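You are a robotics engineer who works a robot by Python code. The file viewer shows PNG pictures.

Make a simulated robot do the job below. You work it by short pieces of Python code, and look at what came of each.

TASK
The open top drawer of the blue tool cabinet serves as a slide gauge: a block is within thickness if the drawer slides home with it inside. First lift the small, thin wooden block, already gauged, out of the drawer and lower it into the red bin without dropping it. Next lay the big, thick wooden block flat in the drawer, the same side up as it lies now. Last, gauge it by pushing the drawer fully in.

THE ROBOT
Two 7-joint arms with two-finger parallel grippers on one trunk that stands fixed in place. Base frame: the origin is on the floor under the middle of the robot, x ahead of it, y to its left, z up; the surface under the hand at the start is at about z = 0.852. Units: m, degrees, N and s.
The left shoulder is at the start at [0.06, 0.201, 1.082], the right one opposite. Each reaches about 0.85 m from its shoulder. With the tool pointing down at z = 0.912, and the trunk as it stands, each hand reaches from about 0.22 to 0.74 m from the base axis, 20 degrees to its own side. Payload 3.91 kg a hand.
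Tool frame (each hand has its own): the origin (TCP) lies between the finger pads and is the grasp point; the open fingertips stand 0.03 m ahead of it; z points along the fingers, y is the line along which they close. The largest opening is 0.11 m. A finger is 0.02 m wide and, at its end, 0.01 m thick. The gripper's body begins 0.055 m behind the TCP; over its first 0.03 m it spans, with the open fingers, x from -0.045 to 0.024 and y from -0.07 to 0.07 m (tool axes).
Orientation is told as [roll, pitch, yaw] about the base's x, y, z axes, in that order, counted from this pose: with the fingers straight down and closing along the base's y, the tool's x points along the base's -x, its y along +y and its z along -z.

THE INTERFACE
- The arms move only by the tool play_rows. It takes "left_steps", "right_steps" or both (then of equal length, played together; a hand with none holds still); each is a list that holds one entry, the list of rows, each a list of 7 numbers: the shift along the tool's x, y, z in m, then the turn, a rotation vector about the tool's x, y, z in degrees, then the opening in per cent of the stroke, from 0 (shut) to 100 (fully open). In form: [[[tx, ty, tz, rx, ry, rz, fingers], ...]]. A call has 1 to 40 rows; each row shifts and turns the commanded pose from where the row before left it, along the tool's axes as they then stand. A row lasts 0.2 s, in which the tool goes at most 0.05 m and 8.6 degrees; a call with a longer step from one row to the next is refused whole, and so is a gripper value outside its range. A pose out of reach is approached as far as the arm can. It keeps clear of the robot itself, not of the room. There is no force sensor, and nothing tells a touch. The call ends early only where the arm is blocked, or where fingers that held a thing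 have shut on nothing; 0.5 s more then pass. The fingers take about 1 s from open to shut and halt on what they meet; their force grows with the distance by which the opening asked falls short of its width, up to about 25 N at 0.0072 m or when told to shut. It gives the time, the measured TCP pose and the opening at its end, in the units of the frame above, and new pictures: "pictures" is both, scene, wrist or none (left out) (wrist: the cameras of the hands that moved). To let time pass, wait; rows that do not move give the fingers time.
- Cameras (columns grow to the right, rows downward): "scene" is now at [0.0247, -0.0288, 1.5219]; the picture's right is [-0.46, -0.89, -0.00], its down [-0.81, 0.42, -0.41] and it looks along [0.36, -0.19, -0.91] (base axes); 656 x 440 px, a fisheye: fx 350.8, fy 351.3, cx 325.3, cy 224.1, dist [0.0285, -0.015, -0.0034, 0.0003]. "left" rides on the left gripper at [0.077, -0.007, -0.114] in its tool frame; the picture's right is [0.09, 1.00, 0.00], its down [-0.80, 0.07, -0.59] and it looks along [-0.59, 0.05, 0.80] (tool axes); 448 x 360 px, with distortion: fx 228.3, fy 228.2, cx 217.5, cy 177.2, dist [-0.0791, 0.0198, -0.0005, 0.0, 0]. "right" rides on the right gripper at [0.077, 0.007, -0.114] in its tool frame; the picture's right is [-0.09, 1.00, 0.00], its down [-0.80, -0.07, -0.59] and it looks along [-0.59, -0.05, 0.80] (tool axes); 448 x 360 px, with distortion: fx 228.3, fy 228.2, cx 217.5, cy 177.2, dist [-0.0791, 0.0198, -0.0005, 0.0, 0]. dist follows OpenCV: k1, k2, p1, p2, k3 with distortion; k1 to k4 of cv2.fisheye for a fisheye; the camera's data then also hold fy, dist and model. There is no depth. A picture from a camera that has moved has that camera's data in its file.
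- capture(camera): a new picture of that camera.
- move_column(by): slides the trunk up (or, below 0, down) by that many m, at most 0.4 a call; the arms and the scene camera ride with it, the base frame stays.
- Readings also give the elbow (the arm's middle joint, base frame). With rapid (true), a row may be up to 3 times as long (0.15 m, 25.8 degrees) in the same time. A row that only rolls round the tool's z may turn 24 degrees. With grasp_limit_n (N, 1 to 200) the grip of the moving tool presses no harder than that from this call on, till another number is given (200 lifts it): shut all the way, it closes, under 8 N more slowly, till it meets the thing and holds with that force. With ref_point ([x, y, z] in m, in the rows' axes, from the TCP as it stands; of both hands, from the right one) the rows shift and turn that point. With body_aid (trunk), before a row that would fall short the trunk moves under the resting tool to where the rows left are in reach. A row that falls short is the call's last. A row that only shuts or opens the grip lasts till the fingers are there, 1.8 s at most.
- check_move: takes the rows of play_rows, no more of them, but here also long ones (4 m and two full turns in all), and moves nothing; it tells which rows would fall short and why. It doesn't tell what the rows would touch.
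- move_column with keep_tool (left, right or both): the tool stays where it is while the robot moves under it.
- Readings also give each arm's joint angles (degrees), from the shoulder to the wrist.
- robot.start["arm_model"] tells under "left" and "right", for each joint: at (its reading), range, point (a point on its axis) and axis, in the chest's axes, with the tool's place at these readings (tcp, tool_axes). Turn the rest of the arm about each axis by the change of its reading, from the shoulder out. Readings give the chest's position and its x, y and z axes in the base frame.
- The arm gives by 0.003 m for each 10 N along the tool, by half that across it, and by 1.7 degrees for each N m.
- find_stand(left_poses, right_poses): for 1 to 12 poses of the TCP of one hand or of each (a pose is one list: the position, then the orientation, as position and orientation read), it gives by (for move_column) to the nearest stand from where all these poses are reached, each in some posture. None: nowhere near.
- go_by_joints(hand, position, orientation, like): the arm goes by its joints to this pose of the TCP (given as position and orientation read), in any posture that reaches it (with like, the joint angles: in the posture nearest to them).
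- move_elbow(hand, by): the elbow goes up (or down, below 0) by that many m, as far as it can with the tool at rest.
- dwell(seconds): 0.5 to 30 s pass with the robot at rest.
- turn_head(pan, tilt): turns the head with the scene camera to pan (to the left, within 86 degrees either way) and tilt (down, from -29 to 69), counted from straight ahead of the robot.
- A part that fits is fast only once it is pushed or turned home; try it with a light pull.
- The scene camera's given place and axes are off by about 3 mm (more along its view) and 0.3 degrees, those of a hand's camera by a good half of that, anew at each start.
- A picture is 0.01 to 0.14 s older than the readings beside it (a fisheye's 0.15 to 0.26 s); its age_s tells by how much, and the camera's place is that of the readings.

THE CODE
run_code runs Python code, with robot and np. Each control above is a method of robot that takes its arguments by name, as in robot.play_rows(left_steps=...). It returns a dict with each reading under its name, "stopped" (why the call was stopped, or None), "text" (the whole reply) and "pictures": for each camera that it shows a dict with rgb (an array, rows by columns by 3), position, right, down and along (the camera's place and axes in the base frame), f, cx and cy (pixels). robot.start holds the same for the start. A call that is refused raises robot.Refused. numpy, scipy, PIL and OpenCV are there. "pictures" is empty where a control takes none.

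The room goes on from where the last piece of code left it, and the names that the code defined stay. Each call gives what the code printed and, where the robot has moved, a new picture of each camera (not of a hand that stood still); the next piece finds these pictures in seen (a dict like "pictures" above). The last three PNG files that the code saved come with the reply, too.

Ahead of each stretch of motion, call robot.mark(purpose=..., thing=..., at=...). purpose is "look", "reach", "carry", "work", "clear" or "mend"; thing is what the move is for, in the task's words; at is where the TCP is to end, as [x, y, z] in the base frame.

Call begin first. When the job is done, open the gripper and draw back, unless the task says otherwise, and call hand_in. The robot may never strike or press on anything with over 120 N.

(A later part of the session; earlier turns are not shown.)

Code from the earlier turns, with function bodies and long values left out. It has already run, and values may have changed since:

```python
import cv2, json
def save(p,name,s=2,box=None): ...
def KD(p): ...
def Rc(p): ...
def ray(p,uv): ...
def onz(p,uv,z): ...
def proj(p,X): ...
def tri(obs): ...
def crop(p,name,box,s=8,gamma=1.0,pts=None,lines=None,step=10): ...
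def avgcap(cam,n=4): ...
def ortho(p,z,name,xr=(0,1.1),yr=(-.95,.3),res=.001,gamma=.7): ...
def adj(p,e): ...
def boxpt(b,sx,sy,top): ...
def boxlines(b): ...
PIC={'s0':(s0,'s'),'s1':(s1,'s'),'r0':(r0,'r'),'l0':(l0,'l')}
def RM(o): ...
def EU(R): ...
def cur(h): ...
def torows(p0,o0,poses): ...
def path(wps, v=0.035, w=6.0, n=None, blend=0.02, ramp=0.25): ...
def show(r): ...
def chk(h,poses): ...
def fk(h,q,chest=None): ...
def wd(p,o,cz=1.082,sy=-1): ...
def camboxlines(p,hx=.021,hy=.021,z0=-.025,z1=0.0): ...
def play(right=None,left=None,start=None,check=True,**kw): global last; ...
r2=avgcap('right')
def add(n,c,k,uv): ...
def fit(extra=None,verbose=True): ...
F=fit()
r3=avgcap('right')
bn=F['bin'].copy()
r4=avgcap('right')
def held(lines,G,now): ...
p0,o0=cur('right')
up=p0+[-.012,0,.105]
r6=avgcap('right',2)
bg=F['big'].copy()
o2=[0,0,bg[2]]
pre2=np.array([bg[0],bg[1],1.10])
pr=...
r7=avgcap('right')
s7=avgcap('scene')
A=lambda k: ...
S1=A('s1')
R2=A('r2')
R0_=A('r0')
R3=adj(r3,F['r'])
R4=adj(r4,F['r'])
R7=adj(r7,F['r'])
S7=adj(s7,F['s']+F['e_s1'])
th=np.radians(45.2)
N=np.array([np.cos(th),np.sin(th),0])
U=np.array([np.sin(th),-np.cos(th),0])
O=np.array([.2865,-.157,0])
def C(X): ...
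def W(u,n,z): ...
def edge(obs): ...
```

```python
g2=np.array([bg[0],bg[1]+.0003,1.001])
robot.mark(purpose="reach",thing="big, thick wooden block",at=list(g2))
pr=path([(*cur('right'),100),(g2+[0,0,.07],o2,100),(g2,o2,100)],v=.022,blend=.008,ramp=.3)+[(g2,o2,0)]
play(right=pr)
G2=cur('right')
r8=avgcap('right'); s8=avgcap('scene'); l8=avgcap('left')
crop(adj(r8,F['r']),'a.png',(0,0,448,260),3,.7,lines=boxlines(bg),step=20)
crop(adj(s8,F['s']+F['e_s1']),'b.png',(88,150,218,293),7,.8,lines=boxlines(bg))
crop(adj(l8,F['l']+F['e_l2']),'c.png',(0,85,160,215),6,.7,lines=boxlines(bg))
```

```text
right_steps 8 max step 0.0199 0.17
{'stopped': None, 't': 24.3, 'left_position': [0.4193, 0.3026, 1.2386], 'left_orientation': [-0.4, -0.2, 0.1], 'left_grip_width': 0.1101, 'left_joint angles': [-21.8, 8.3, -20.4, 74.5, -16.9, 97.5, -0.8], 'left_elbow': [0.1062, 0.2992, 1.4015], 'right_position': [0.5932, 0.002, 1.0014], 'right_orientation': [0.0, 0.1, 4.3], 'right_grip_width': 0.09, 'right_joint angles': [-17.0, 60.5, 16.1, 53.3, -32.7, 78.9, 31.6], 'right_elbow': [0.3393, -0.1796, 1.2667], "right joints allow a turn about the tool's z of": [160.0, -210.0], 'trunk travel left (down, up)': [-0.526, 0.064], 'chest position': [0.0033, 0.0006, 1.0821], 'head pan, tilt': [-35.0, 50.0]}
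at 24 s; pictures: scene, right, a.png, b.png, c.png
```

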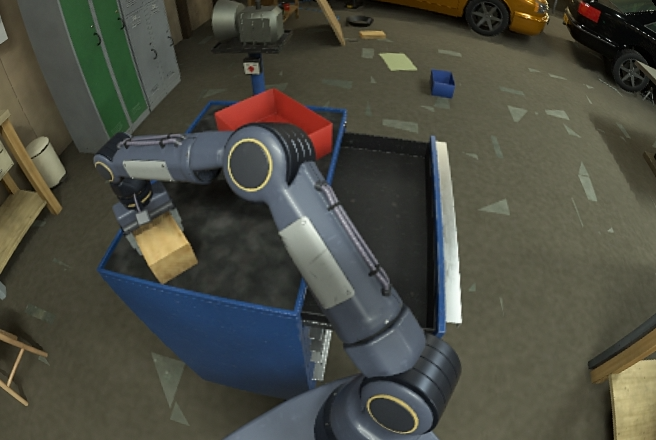

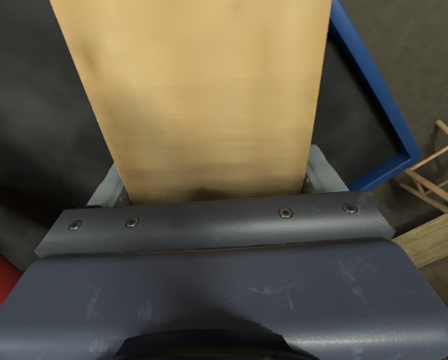

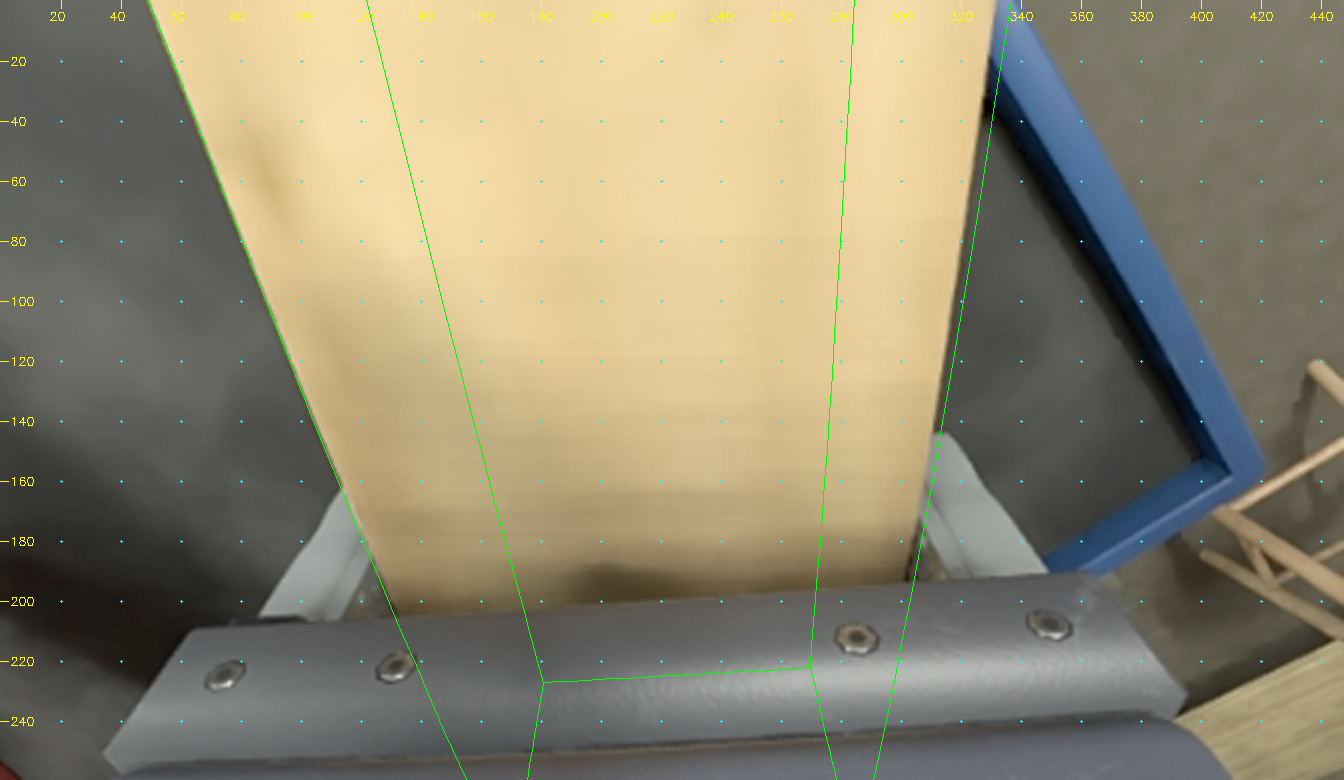

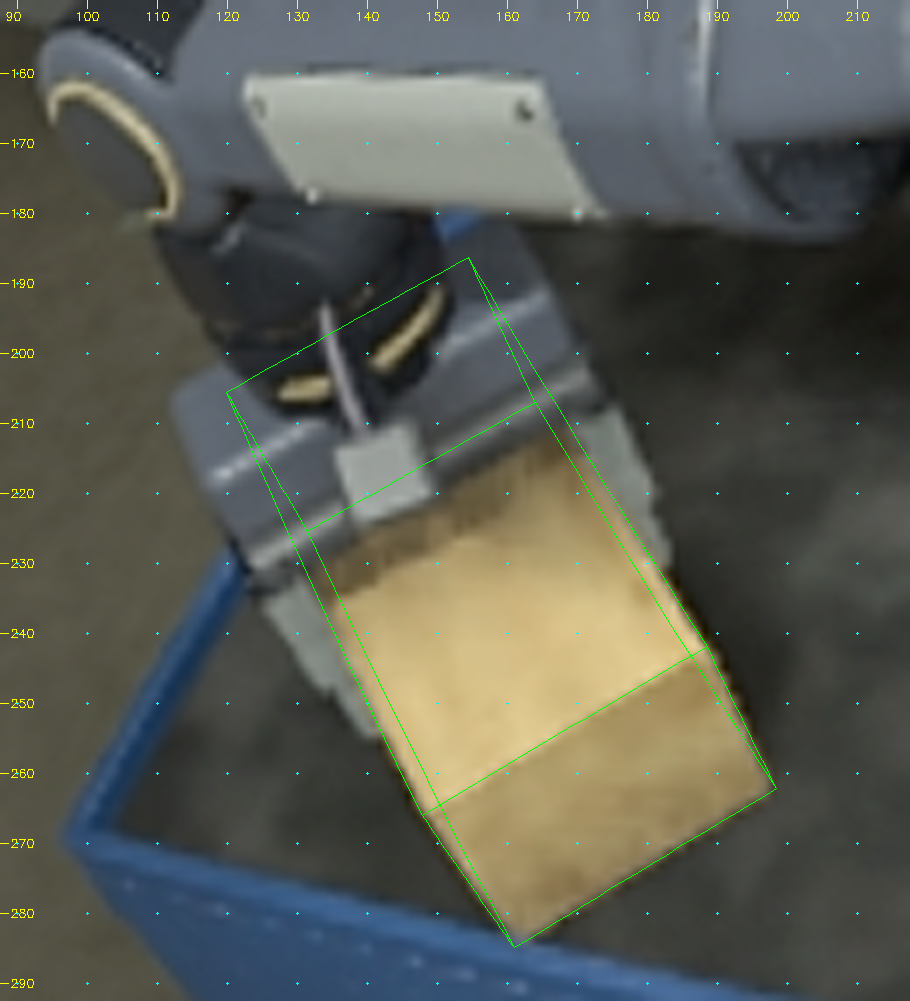

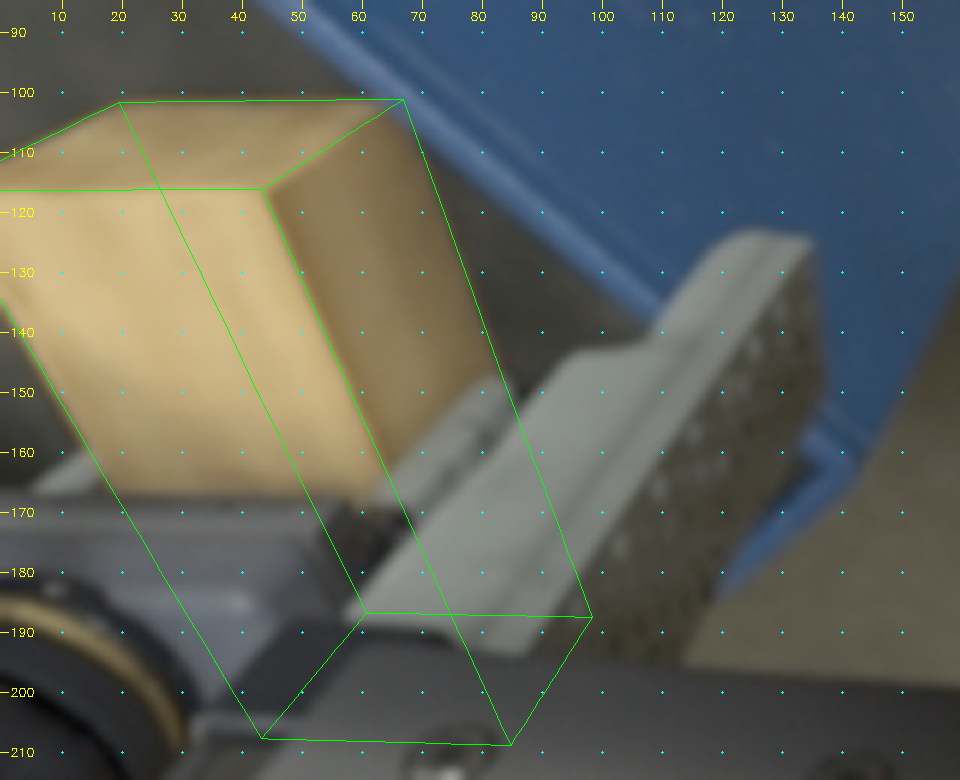

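```python
p0,o0=cur('right'); o3=[0,0,-44.7]
pd=W(.33,-.14,0)
zc=1.06
pr=path([(p0,o0,0),([p0[0],p0[1],zc],o0,0),([.46,-.17,zc],[0,0,-14],0),(pd+[0,0,zc],o3,0),(pd+[0,0,.925],o3,0)],v=.032,blend=.018,ramp=.18)
binp=np.array([boxpt(bn,*c,0)[:2] for c in[(-1,-1),(1,-1),(1,1),(-1,1)]],np.float32)
for p,o,g in pr:
    L=held(boxlines(bg),G2,(p,o)); pts=np.concatenate([np.linspace(a,b,10) for a,b in L])
    print(p,o[2].round(1),'bin gap %.3f'%min(-cv2.pointPolygonTest(binp,(float(q[0]),float(q[1])),True) for q in pts),'n range %.3f %.3f'%(min(C(q)[1] for q in pts),max(C(q)[1] for q in pts)),'bottom %.3f'%pts[:,2].min())
robot.mark(purpose="carry",thing="big, thick wooden block into the drawer",at=list(pd+[0,0,.892]))
play(right=pr)
r9=avgcap('right'); s9=avgcap('scene')
crop(adj(r9,F['r']),'a.png',(0,0,448,260),3,.7,lines=held(boxlines(bg),G2,cur('right')),step=20)
crop(adj(s9,F['s']+F['e_s1']),'b.png',(200,75,480,345),4,.8,lines=held(boxlines(bg),G2,cur('right')),step=20)
```

```text
[0.5932 0.002  1.0046] 4.3 bin gap 0.239 n range 0.224 0.433 bottom 0.963
[0.5932 0.002  1.0141] 4.3 bin gap 0.239 n range 0.224 0.433 bottom 0.973
[0.593  0.0017 1.0297] 4.3 bin gap 0.239 n range 0.224 0.433 bottom 0.988
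[ 0.5908 -0.0011  1.0483] 4.0 bin gap 0.235 n range 0.220 0.429 bottom 1.007
[ 0.5798 -0.0153  1.0589] 2.5 bin gap 0.220 n range 0.203 0.411 bottom 1.017
[ 0.561  -0.0396  1.06  ] -0.1 bin gap 0.194 n range 0.174 0.378 bottom 1.019
[ 0.5415 -0.0648  1.06  ] -2.8 bin gap 0.166 n range 0.145 0.345 bottom 1.019
[ 0.5219 -0.09    1.06  ] -5.5 bin gap 0.139 n range 0.115 0.311 bottom 1.019
[ 0.5024 -0.1152  1.06  ] -8.2 bin gap 0.112 n range 0.086 0.277 bottom 1.019
[ 0.4829 -0.1405  1.06  ] -10.9 bin gap 0.089 n range 0.057 0.243 bottom 1.018
[ 0.4657 -0.1666  1.06  ] -13.6 bin gap 0.075 n range 0.029 0.210 bottom 1.018
[ 0.4572 -0.1964  1.06  ] -16.5 bin gap 0.069 n range 0.006 0.179 bottom 1.018
[ 0.4531 -0.2279  1.06  ] -19.6 bin gap 0.064 n range -0.016 0.150 bottom 1.018
[ 0.4493 -0.2596  1.06  ] -22.6 bin gap 0.055 n range -0.037 0.122 bottom 1.018
[ 0.4456 -0.2912  1.06  ] -25.7 bin gap 0.052 n range -0.058 0.092 bottom 1.018
[ 0.4418 -0.3229  1.06  ] -28.7 bin gap 0.060 n range -0.079 0.063 bottom 1.018
[ 0.438  -0.3546  1.06  ] -31.8 bin gap 0.068 n range -0.099 0.033 bottom 1.018
[ 0.4342 -0.3863  1.06  ] -34.8 bin gap 0.077 n range -0.120 0.004 bottom 1.018
[ 0.4305 -0.4179  1.06  ] -37.9 bin gap 0.085 n range -0.140 -0.026 bottom 1.018
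[ 0.4267 -0.4495  1.0599] -40.9 bin gap 0.095 n range -0.160 -0.056 bottom 1.018
[ 0.4234 -0.4773  1.056 ] -43.6 bin gap 0.105 n range -0.177 -0.083 bottom 1.014
[ 0.4221 -0.4881  1.035 ] -44.6 bin gap 0.112 n range -0.184 -0.093 bottom 0.993
[ 0.422  -0.4889  1.0039] -44.7 bin gap 0.112 n range -0.185 -0.094 bottom 0.962
[ 0.422  -0.4889  0.9754] -44.7 bin gap 0.112 n range -0.185 -0.094 bottom 0.934
[ 0.422  -0.4889  0.9533] -44.7 bin gap 0.112 n range -0.185 -0.094 bottom 0.912
[ 0.422  -0.4889  0.9376] -44.7 bin gap 0.112 n range -0.185 -0.094 bottom 0.896
[ 0.422  -0.4889  0.9281] -44.7 bin gap 0.112 n range -0.185 -0.094 bottom 0.887
[ 0.422  -0.4889  0.925 ] -44.7 bin gap 0.112 n range -0.185 -0.094 bottom 0.883
right_steps 28 max step 0.0319 3.05
{'stopped': None, 't': 31.1, 'left_position': [0.4188, 0.3013, 1.2384], 'left_orientation': [-0.3, -0.2, 0.0], 'left_grip_width': 0.1101, 'left_joint angles': [-21.7, 8.5, -20.4, 74.4, -16.9, 97.5, -0.8], 'left_elbow': [0.1062, 0.2992, 1.4015], 'right_position': [0.42, -0.4878, 0.9266], 'right_orientation': [-0.2, -0.2, -44.9], 'right_grip_width': 0.0899, 'right_joint angles': [31.4, 29.0, -4.9, 90.0, -18.5, 50.5, 20.0], 'right_elbow': [0.2028, -0.384, 1.3326], "right joints allow a turn about the tool's z of": [210.0, -210.0], 'trunk travel left (down, up)': [-0.526, 0.064], 'chest position': [0.002, 0.0, 1.082], 'head pan, tilt': [-35.0, 50.0]}
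at 31 s; pictures: scene, right, a.png, b.png
```

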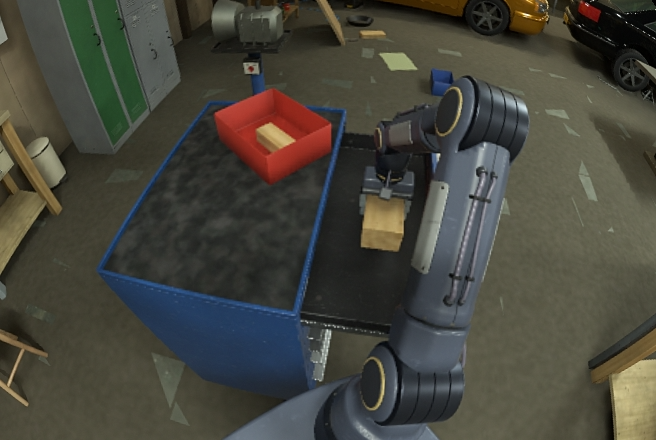

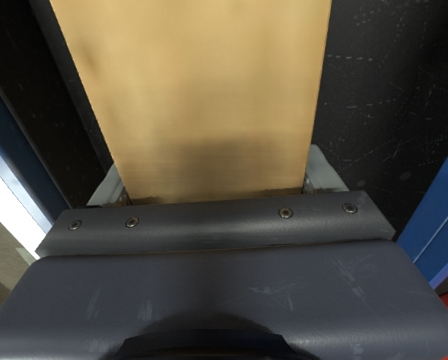

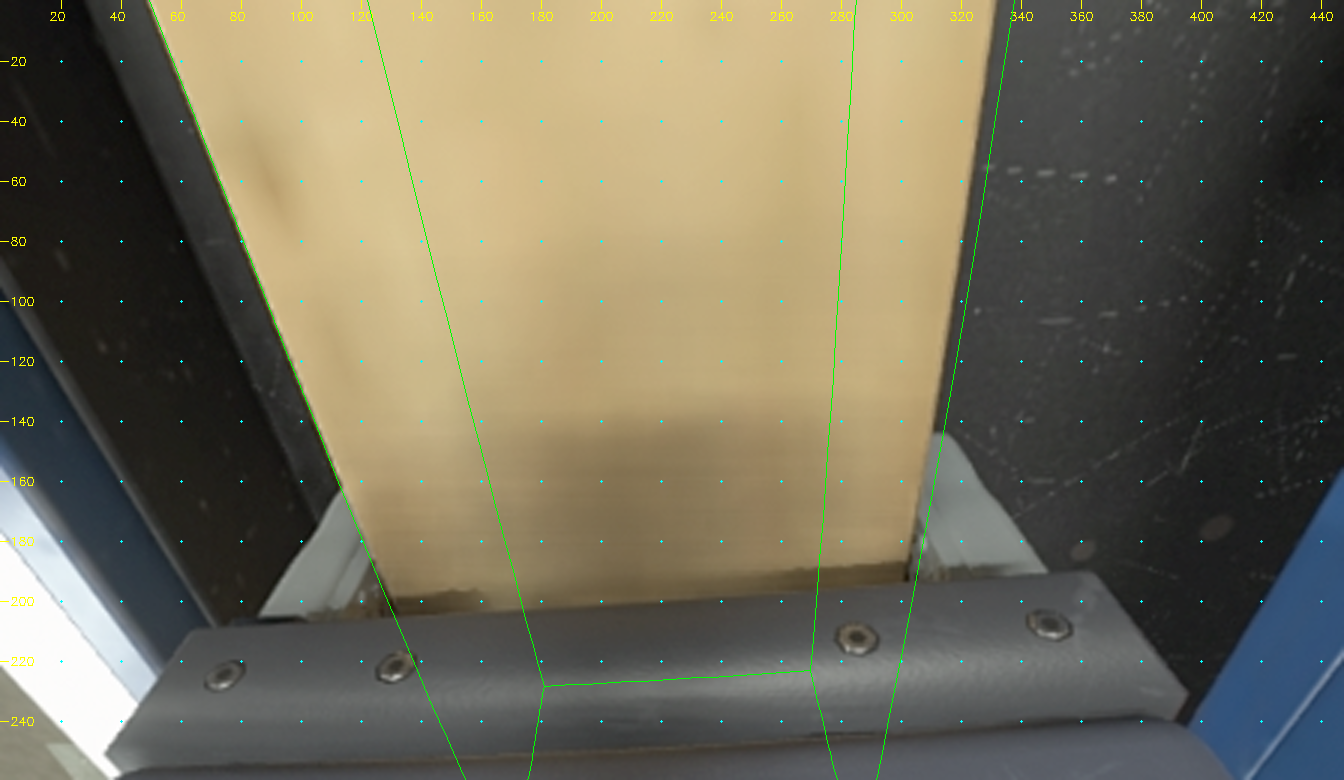

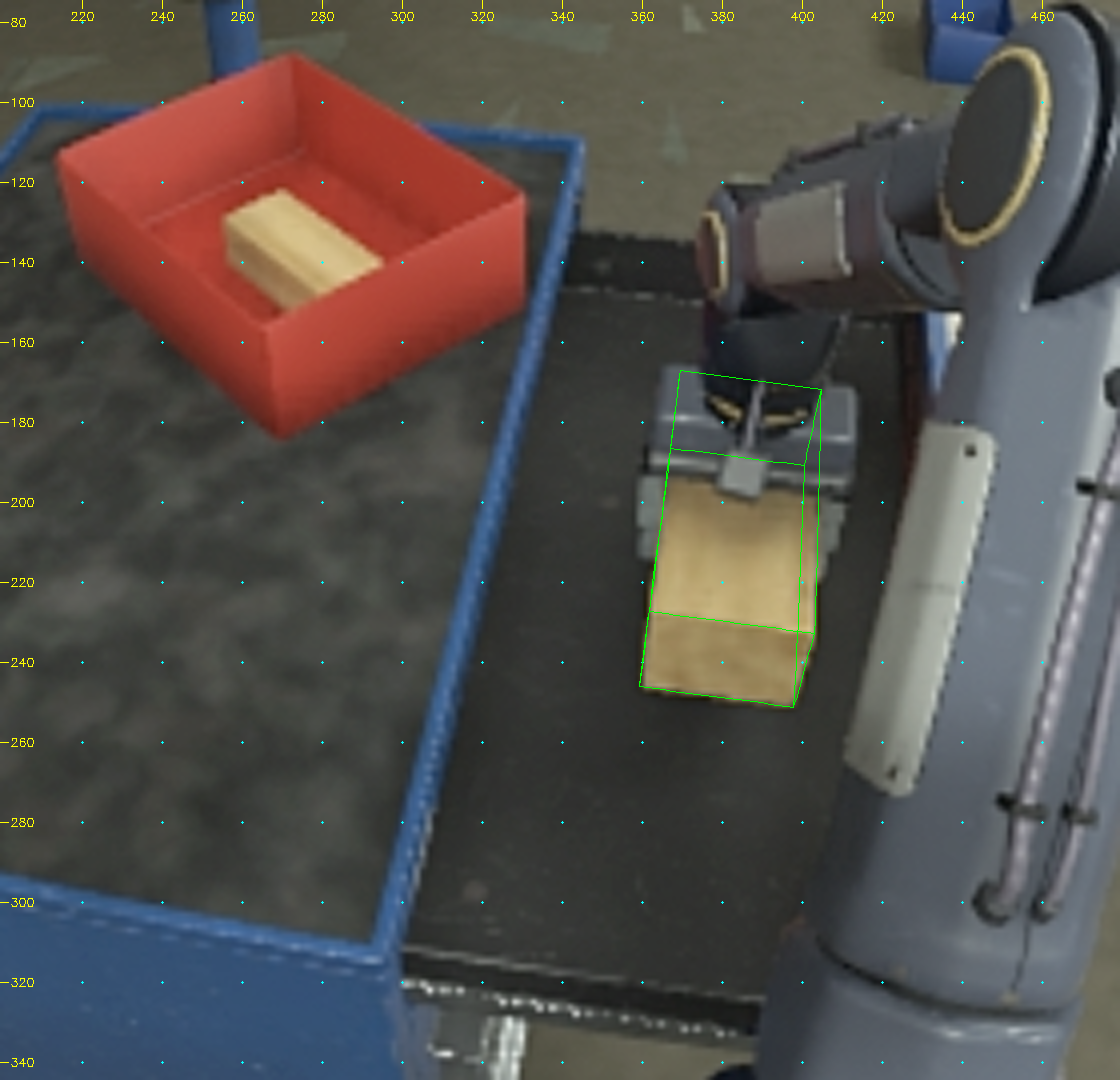

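```python
p0,o0=cur('right')
tg=np.array([p0[0],p0[1],.8905])
robot.mark(purpose="carry",thing="big, thick wooden block into the drawer",at=list(tg))
play(right=path([(p0,o0,0),(tg,[0,0,o0[2]],0)],n=5,ramp=.45))
r10=avgcap('right'); s10=avgcap('scene')
crop(adj(s10,F['s']+F['e_s1']),'b.png',(290,130,470,390),4,.7,lines=held(boxlines(bg),G2,cur('right')),step=20)
```

```text
right_steps 5 max step 0.0128 0.1
{'stopped': None, 't': 32.4, 'left_position': [0.4184, 0.3018, 1.2385], 'left_orientation': [-0.3, -0.2, 0.0], 'left_grip_width': 0.1101, 'left_joint angles': [-21.7, 8.4, -20.4, 74.5, -16.9, 97.4, -0.8], 'left_elbow': [0.1062, 0.2992, 1.4015], 'right_position': [0.4197, -0.4891, 0.8938], 'right_orientation': [0.1, 0.0, -44.9], 'right_grip_width': 0.0899, 'right_joint angles': [32.6, 32.8, -5.2, 90.2, -18.3, 46.3, 19.5], 'right_elbow': [0.214, -0.3926, 1.3161], "right joints allow a turn about the tool's z of": [210.0, -220.0], 'trunk travel left (down, up)': [-0.526, 0.064], 'chest position': [0.0016, 0.0005, 1.0823], 'head pan, tilt': [-35.0, 50.0]}
at 32 s; pictures: scene, right, b.png
```

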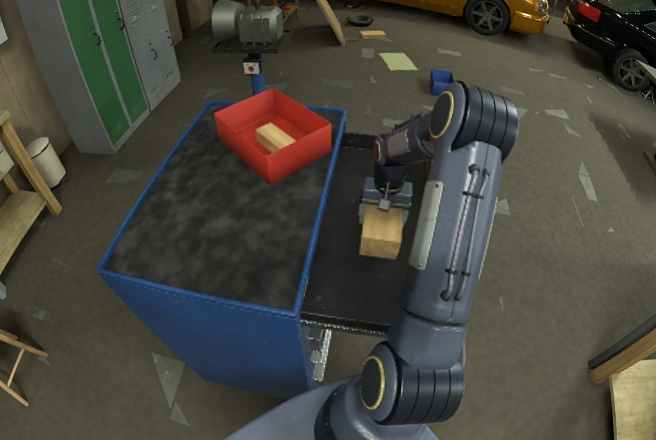

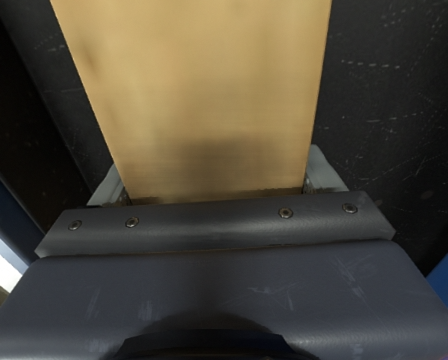

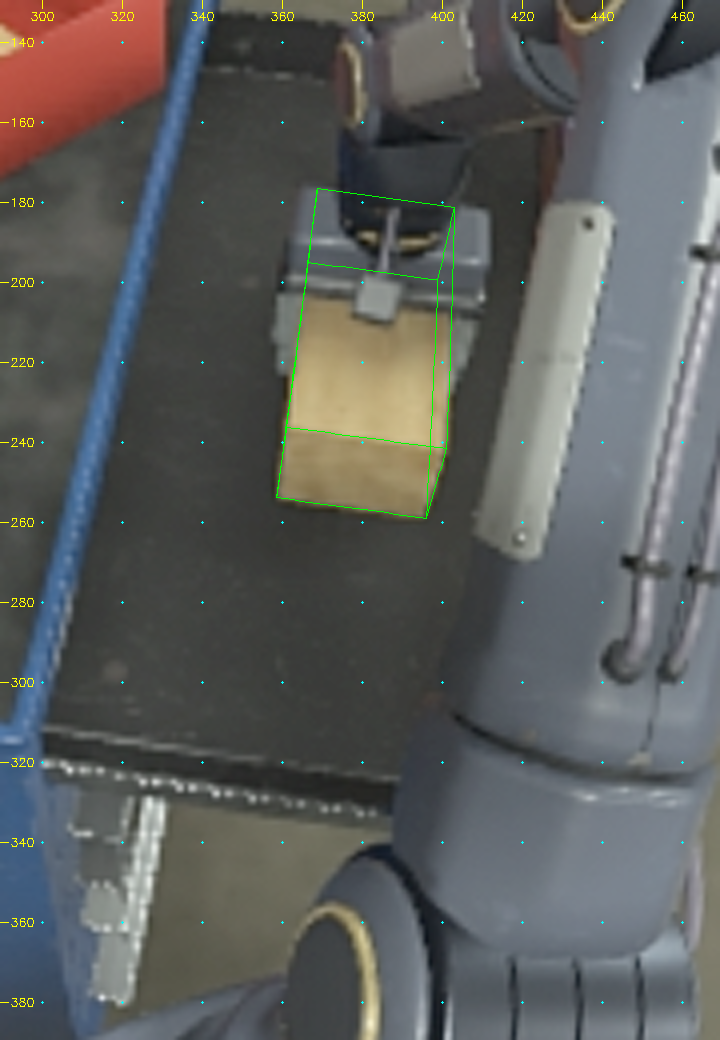

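```python
p0,o0=cur('right'); PL=(p0.copy(),o0.copy())
robot.mark(purpose="clear",thing="big, thick wooden block",at=list(p0))
play(right=[(p0,o0,100)])
p0,o0=cur('right'); c0=C(p0); op=[15,0,-44.8]
pp=W(.33,-.36,.925)
pr=path([(p0,o0,100),(W(c0[0],c0[1],.995),o0,100),(W(.33,-.17,.995),[2,0,-44.8],100),(W(.33,-.28,.995),[9,0,-44.8],0),(W(.33,-.37,.995),op,0),(pp,op,0)],v=.034,blend=.015,ramp=.2)
for p,o,g in pr: print(C(p),o,round(g))
robot.mark(purpose="reach",thing="top drawer's front",at=list(pp))
play(right=pr)
r11=avgcap('right'); s11=avgcap('scene')
DL=lambda d=0:[(W(.04,n+d,z),W(.63,n+d,z)) for n,z in[(-.317,.926),(-.283,.927),(-.268,.927)]]+[(W(0,-.005,z),W(.667,-.005,z)) for z in(.9326,.969)]
crop(adj(r11,F['r']),'a.png',(0,0,448,260),3,.7,lines=DL()+held(boxlines(bg),G2,PL),step=20)
crop(adj(s11,F['s']+F['e_s1']),'b.png',(280,100,520,390),4,.7,lines=held(boxlines(bg),G2,PL),step=20)
```

```text
right_steps 1 max step 0.0 0.0
{'stopped': None, 't': 33.2, 'left_position': [0.4187, 0.3017, 1.2384], 'left_orientation': [-0.3, -0.2, 0.0], 'left_grip_width': 0.1101, 'left_joint angles': [-21.7, 8.5, -20.4, 74.4, -16.9, 97.5, -0.8], 'left_elbow': [0.1062, 0.2992, 1.4015], 'right_position': [0.4192, -0.4884, 0.8898], 'right_orientation': [0.1, 0.1, -44.9], 'right_grip_width': 0.1101, 'right_joint angles': [32.7, 33.2, -5.3, 90.2, -18.3, 46.0, 19.6], 'right_elbow': [0.2163, -0.3908, 1.3154], "right joints allow a turn about the tool's z of": [210.0, -220.0], 'trunk travel left (down, up)': [-0.526, 0.064], 'chest position': [0.0017, 0.0003, 1.082], 'head pan, tilt': [-35.0, 50.0]}
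[ 0.3277 -0.1416  0.8955] [  0.1   0.1 -44.9] 100
[ 0.3277 -0.1416  0.9123] [  0.1   0.1 -44.9] 100
[ 0.3277 -0.1416  0.9405] [  0.1   0.1 -44.9] 100
[ 0.3277 -0.1422  0.9736] [  0.1377   0.098  -44.898 ] 100
[ 0.3288 -0.1561  0.9934] [  1.0644   0.0531 -44.8531] 99
[ 0.3299 -0.1881  0.995 ] [  3.1502   0.0029 -44.8029] 83
[ 0.33   -0.2218  0.995 ] [  5.297   0.    -44.8  ] 53
[ 0.33   -0.2555  0.995 ] [  7.4423   0.     -44.8   ] 23
[ 0.33   -0.2892  0.995 ] [  9.621   0.    -44.8  ] 2
[ 0.33   -0.3229  0.995 ] [ 11.8598   0.     -44.8   ] 0
[ 0.33   -0.3549  0.9935] [ 14.0046   0.     -44.8   ] 0
[ 0.33   -0.3664  0.9743] [ 14.9593   0.     -44.8   ] 0
[ 0.33   -0.3632  0.9472] [ 14.9999   0.     -44.8   ] 0
[ 0.33   -0.3608  0.9305] [ 15.    0.  -44.8] 0
[ 0.33  -0.36   0.925] [ 15.    0.  -44.8] 0
right_steps 15 max step 0.0337 2.24
{'stopped': None, 't': 36.6, 'left_position': [0.4189, 0.301, 1.238], 'left_orientation': [-0.3, -0.2, 0.0], 'left_grip_width': 0.1101, 'left_joint angles': [-21.7, 8.6, -20.5, 74.3, -16.8, 97.4, -0.8], 'left_elbow': [0.1042, 0.2985, 1.4024], 'right_position': [0.2674, -0.6454, 0.9244], 'right_orientation': [14.8, 0.4, -44.7], 'right_grip_width': 0.0, 'right_joint angles': [67.0, 30.1, -2.5, 76.3, 8.6, 61.7, -29.5], 'right_elbow': [0.1238, -0.4484, 1.3026], "right joints allow a turn about the tool's z of": [220.0, -180.0], 'trunk travel left (down, up)': [-0.526, 0.064], 'chest position': [0.0007, -0.0014, 1.0817], 'head pan, tilt': [-35.0, 50.0]}
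Traceback (most recent call last):
  File "code25", line 13, in <module>
    crop(adj(r11,F['r']),'a.png',(0,0,448,260),3,.7,lines=DL()+held(boxlines(bg),G2,PL),step=20)
    ~~~~^^^^^^^^^^^^^^^^^^^^^^^^^^^^^^^^^^^^^^^^^^^^^^^^^^^^^^^^^^^^^^^^^^^^^^^^^^^^^^^^^^^^^^^^
  File "code2", line 43, in crop
    for i in range(19): cv2.line(im,T(*q[i]),T(*q[i+1]),(0,255,0),1)
                        ~~~~~~~~^^^^^^^^^^^^^^^^^^^^^^^^^^^^^^^^^^^^
cv2.error: OpenCV(4.12.0) :-1: error: (-5:Bad argument) in function 'line'
> Overload resolution failed:
>  - Can't parse 'pt2'. Sequence item with index 0 has a wrong type
>  - Can't parse 'pt2'. Sequence item with index 0 has a wrong type
at 37 s; pictures: scene, right
```

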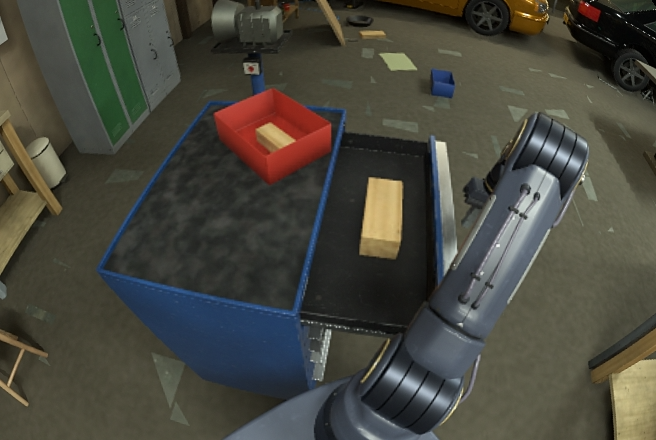

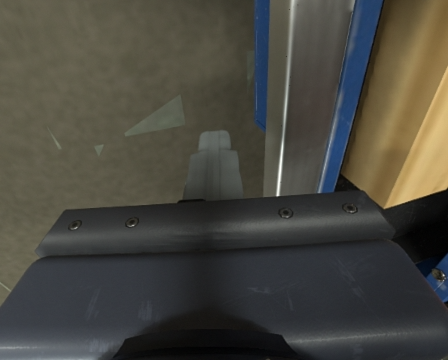

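```python
R11=adj(r11,F['r']);S11=adj(s11,F['s']+F['e_s1']);R9=adj(r9,F['r'])
DL=lambda d=0:[(W(.25,n+d,z),W(.63,n+d,z)) for n,z in[(-.317,.926),(-.283,.927),(-.268,.927)]]
crop(R11,'a.png',(170,0,448,220),5,.7,lines=DL(),step=10)
crop(S11,'b.png',(290,300,350,400),10,.7)
def onn(p,uv,n):
    o,d=ray(p,uv); return C(o+d*(n-C(o)[1])/(d@N))
print('handle outer top',edge([(R0_,(62.3,173.4)),(R0_,(98.5,100)),(S7,(461.5,322)),(S1,(446.2,141.3)),(R11,(292,5)),(R11,(278,190))]))
print('lip bottom',onn(R11,(270,5),-.317),onn(R11,(264,190),-.317))
print('front bottom',onn(R11,(254,5),-.283),onn(R11,(255,120),-.283))
```

```text
handle outer top (array([-0.3165,  0.9277]), array([-0.0006,  0.0009, -0.0024,  0.0021,  0.0002, -0.0002]))
lip bottom [ 0.2511 -0.317   0.906 ] [ 0.375  -0.317   0.9069]
front bottom [ 0.2479 -0.283   0.8024] [ 0.3587 -0.283   0.8054]
at 37 s; pictures: a.png, b.png
```

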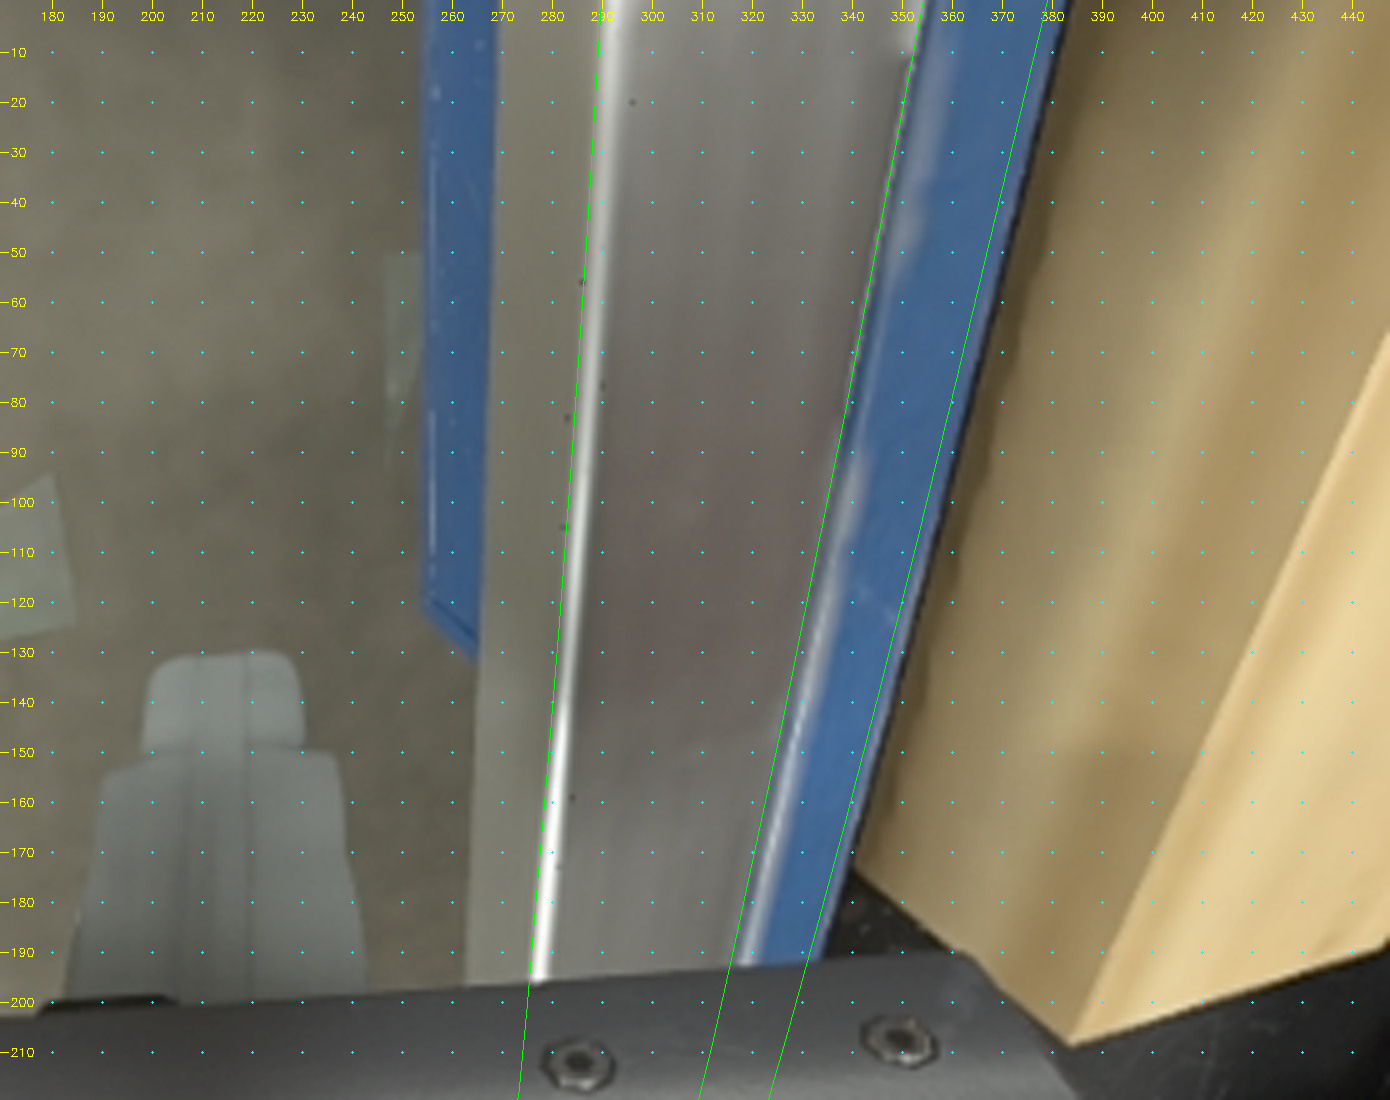

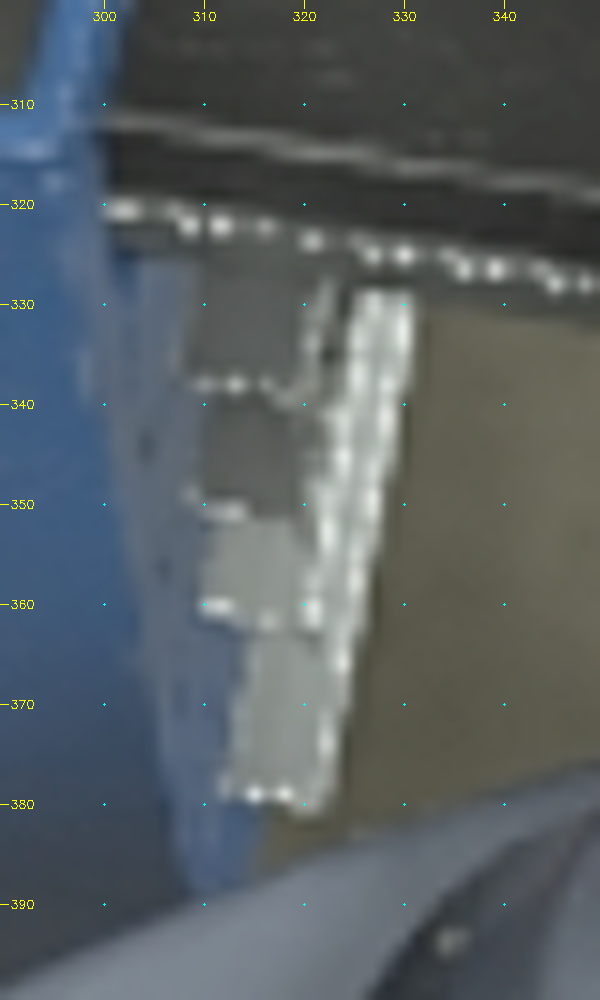

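```python
def onu(p,uv,u):
    o,d=ray(p,uv); return C(o+d*(u-C(o)[0])/(d@U))
for uv in [(307.5,337.8),(320.5,339),(308.3,350),(320.5,351.5),(309.5,360.5),(321.5,362),(312,378.5),(322.5,380)]: print(uv,onu(S11,uv,.043))
p0,o0=cur('right');Rt=RM(o0)
for uv in [(226,130),(229,135),(231,149),(237,151),(240,175),(243,197)]:
    o,d=ray(R11,uv); ot=Rt.T@(o-p0); dt=Rt.T@d; X=ot+dt*(.01-ot[0])/dt[0]; print(uv,X,C(p0+Rt@X))
print(C(p0))
print('block top',onn(R11,(384,209),C(PL[0])[1]-.045),onn(R11,(447,67),C(PL[0])[1]-.045))
```

```text
(307.5, 337.8) [ 0.043  -0.0037  0.7387]
(320.5, 339) [ 0.043  -0.0354  0.7449]
(308.3, 350) [ 0.043  -0.0022  0.6487]
(320.5, 351.5) [ 0.043  -0.0346  0.6529]
(309.5, 360.5) [ 0.043  -0.0021  0.5566]
(321.5, 362) [ 0.043  -0.0368  0.5614]
(312, 378.5) [ 0.043  -0.0032  0.3524]
(322.5, 380) [ 0.043  -0.0391  0.3558]
(226, 130) [0.01   0.0095 0.0295] [ 0.3204 -0.3434  0.8984]
(229, 135) [0.01   0.0112 0.0214] [ 0.3204 -0.3438  0.9066]
(231, 149) [0.01   0.0115 0.0028] [ 0.3206 -0.3482  0.9247]
(237, 151) [ 0.01    0.0149 -0.    ] [ 0.3206 -0.3457  0.9283]
(240, 175) [ 0.01    0.0147 -0.0237] [ 0.3208 -0.3519  0.9511]
(243, 197) [ 0.01    0.0147 -0.0401] [ 0.3209 -0.3561  0.967 ]
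[ 0.3306 -0.36    0.9244]
block top [ 0.4278 -0.1868  0.9219] [ 0.2926 -0.1868  0.9203]
at 37 s; pictures: none, as the robot has not moved
```

```python
pe=W(.33,-.054,.925)
robot.mark(purpose="work",thing="top drawer, pushed fully in",at=list(pe))
pr=path([(*cur('right'),0),(pe,op,0)],v=.019,ramp=.35)
play(right=pr)
print(C(cur('right')[0]))
r12=avgcap('right'); s12=avgcap('scene'); R12=adj(r12,F['r']);S12=adj(s12,F['s']+F['e_s1'])
crop(R12,'a.png',(170,0,448,220),5,.7,step=10)
crop(S12,'b.png',(200,75,440,400),4,.7,step=20)
```

```text
right_steps 25 max step 0.0188 0.03
{'stopped': None, 't': 42.1, 'left_position': [0.4187, 0.3015, 1.2379], 'left_orientation': [-0.3, -0.2, 0.0], 'left_grip_width': 0.1101, 'left_joint angles': [-21.7, 8.5, -20.4, 74.5, -16.9, 97.4, -0.8], 'left_elbow': [0.1061, 0.2994, 1.4005], 'right_position': [0.4839, -0.4285, 0.9274], 'right_orientation': [15.2, -0.5, -45.0], 'right_grip_width': 0.0, 'right_joint angles': [29.0, 31.7, -3.1, 88.4, -0.7, 45.7, 11.9], 'right_elbow': [0.2135, -0.382, 1.3228], "right joints allow a turn about the tool's z of": [200.0, -220.0], 'trunk travel left (down, up)': [-0.526, 0.064], 'chest position': [0.0033, -0.0007, 1.0821], 'head pan, tilt': [-35.0, 50.0]}
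[ 0.3314 -0.0536  0.9274]
at 42 s; pictures: scene, right, a.png, b.png
```

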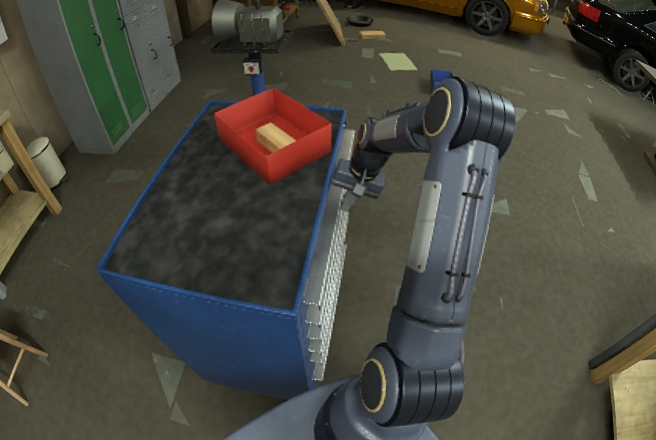

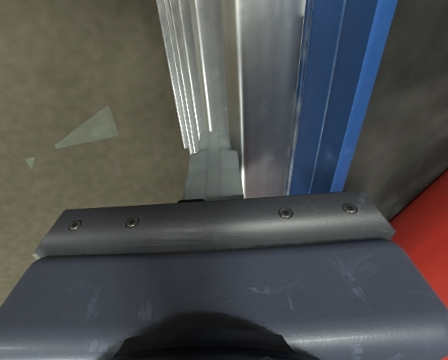

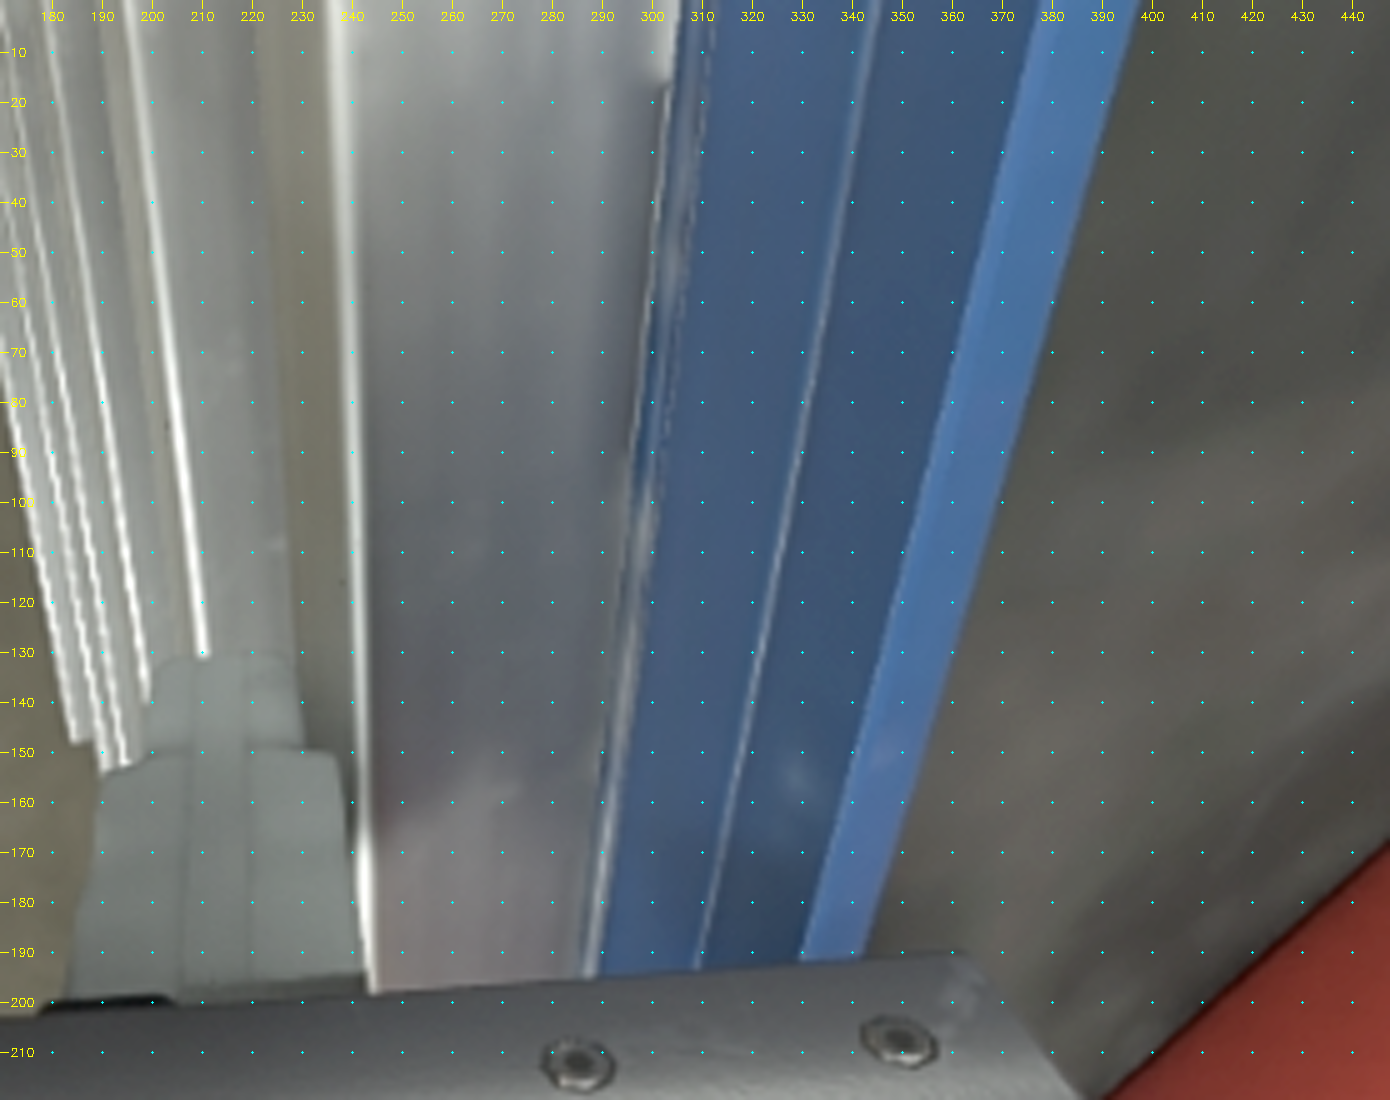

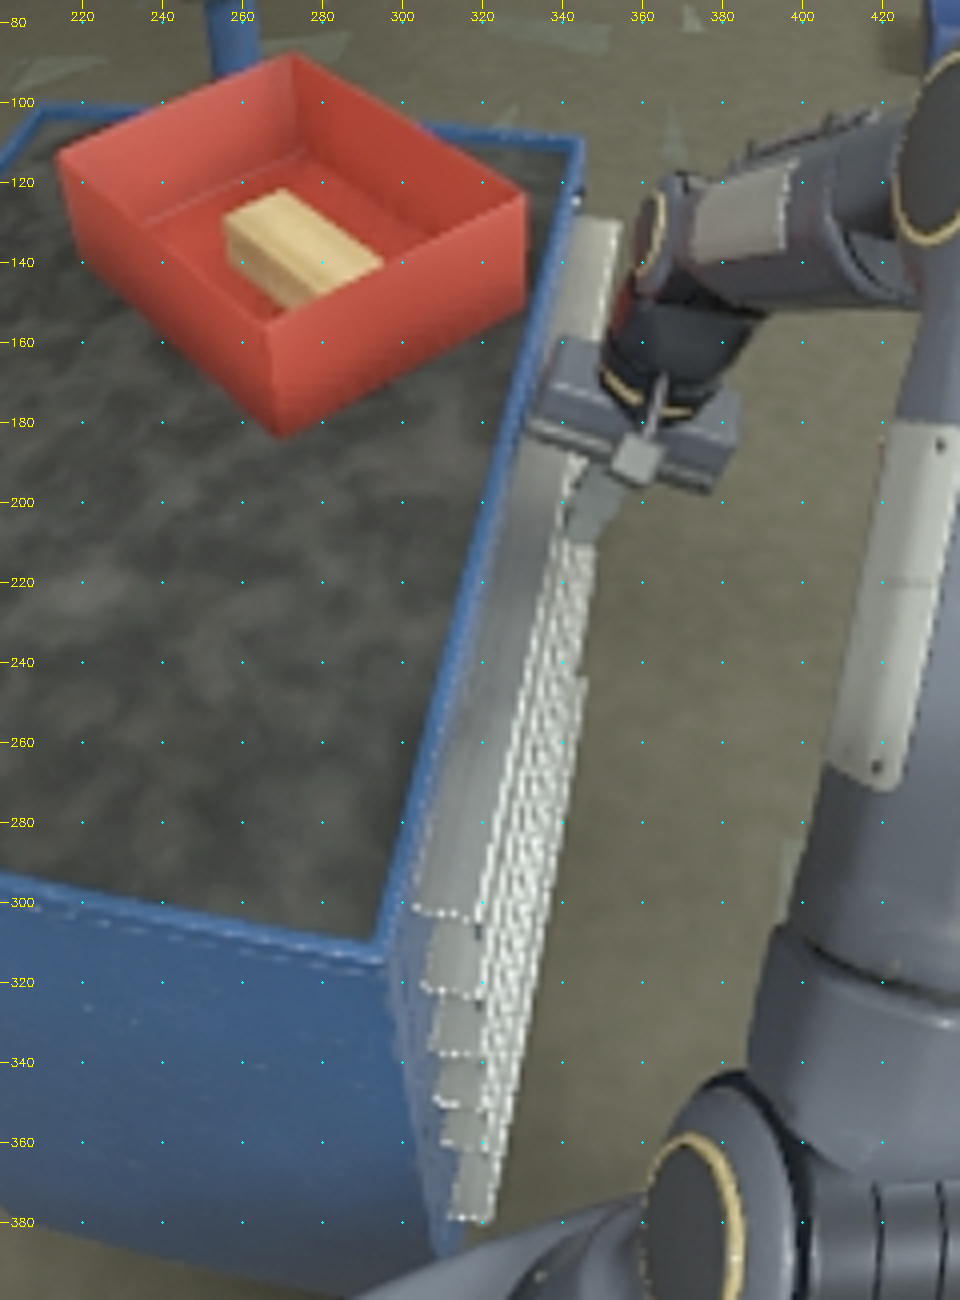

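```python
g=r12['rgb'].astype(float).mean(2)
from scipy.signal import find_peaks
for v in (40,70,100,120):
    row=g[v-1:v+2].mean(0); pk,_=find_peaks(row[160:250],prominence=15); pk=pk+160
    pk=[k+.5*(row[k-1]-row[k+1])/(row[k-1]-2*row[k]+row[k+1]-1e-9) for k in pk][::-1]
    print(v,np.round(pk,1),[round(float(C(onz(R12,(k,v),z))[1]),4) for k,z in zip(pk,(.9275,.836,.744,.652,.56))])
print('handle root',C(onz(R12,(305.5,2),.9275)),'front/rail',C(onz(R12,(312.5,2),.9326)),'rim',C(onz(R12,(376,2),.969)))
crop(S12,'b.png',(285,280,345,390),10,.7)
crop(R12,'a.png',(280,0,350,70),12,.7)
```

```text
40 [238.4 200.1 184.4 176.1 171.  164.3] [-0.037, -0.037, -0.037, -0.0371, -0.0368]
70 [239.6 203.3 188.9 181.  176.1 170.1] [-0.0369, -0.037, -0.0369, -0.037, -0.037]
100 [240.7 206.9 193.1 186.  181.3 175.9] [-0.0369, -0.0369, -0.0371, -0.0368, -0.037]
120 [241.1 209.1 196.2 189.2 184.9 179.3] [-0.0369, -0.037, -0.0369, -0.0369, -0.0368]
handle root [ 0.2505 -0.0039  0.9275] front/rail [ 0.2507 -0.0037  0.9326] rim [ 0.2521 -0.0051  0.969 ]
at 42 s; pictures: b.png, a.png
```

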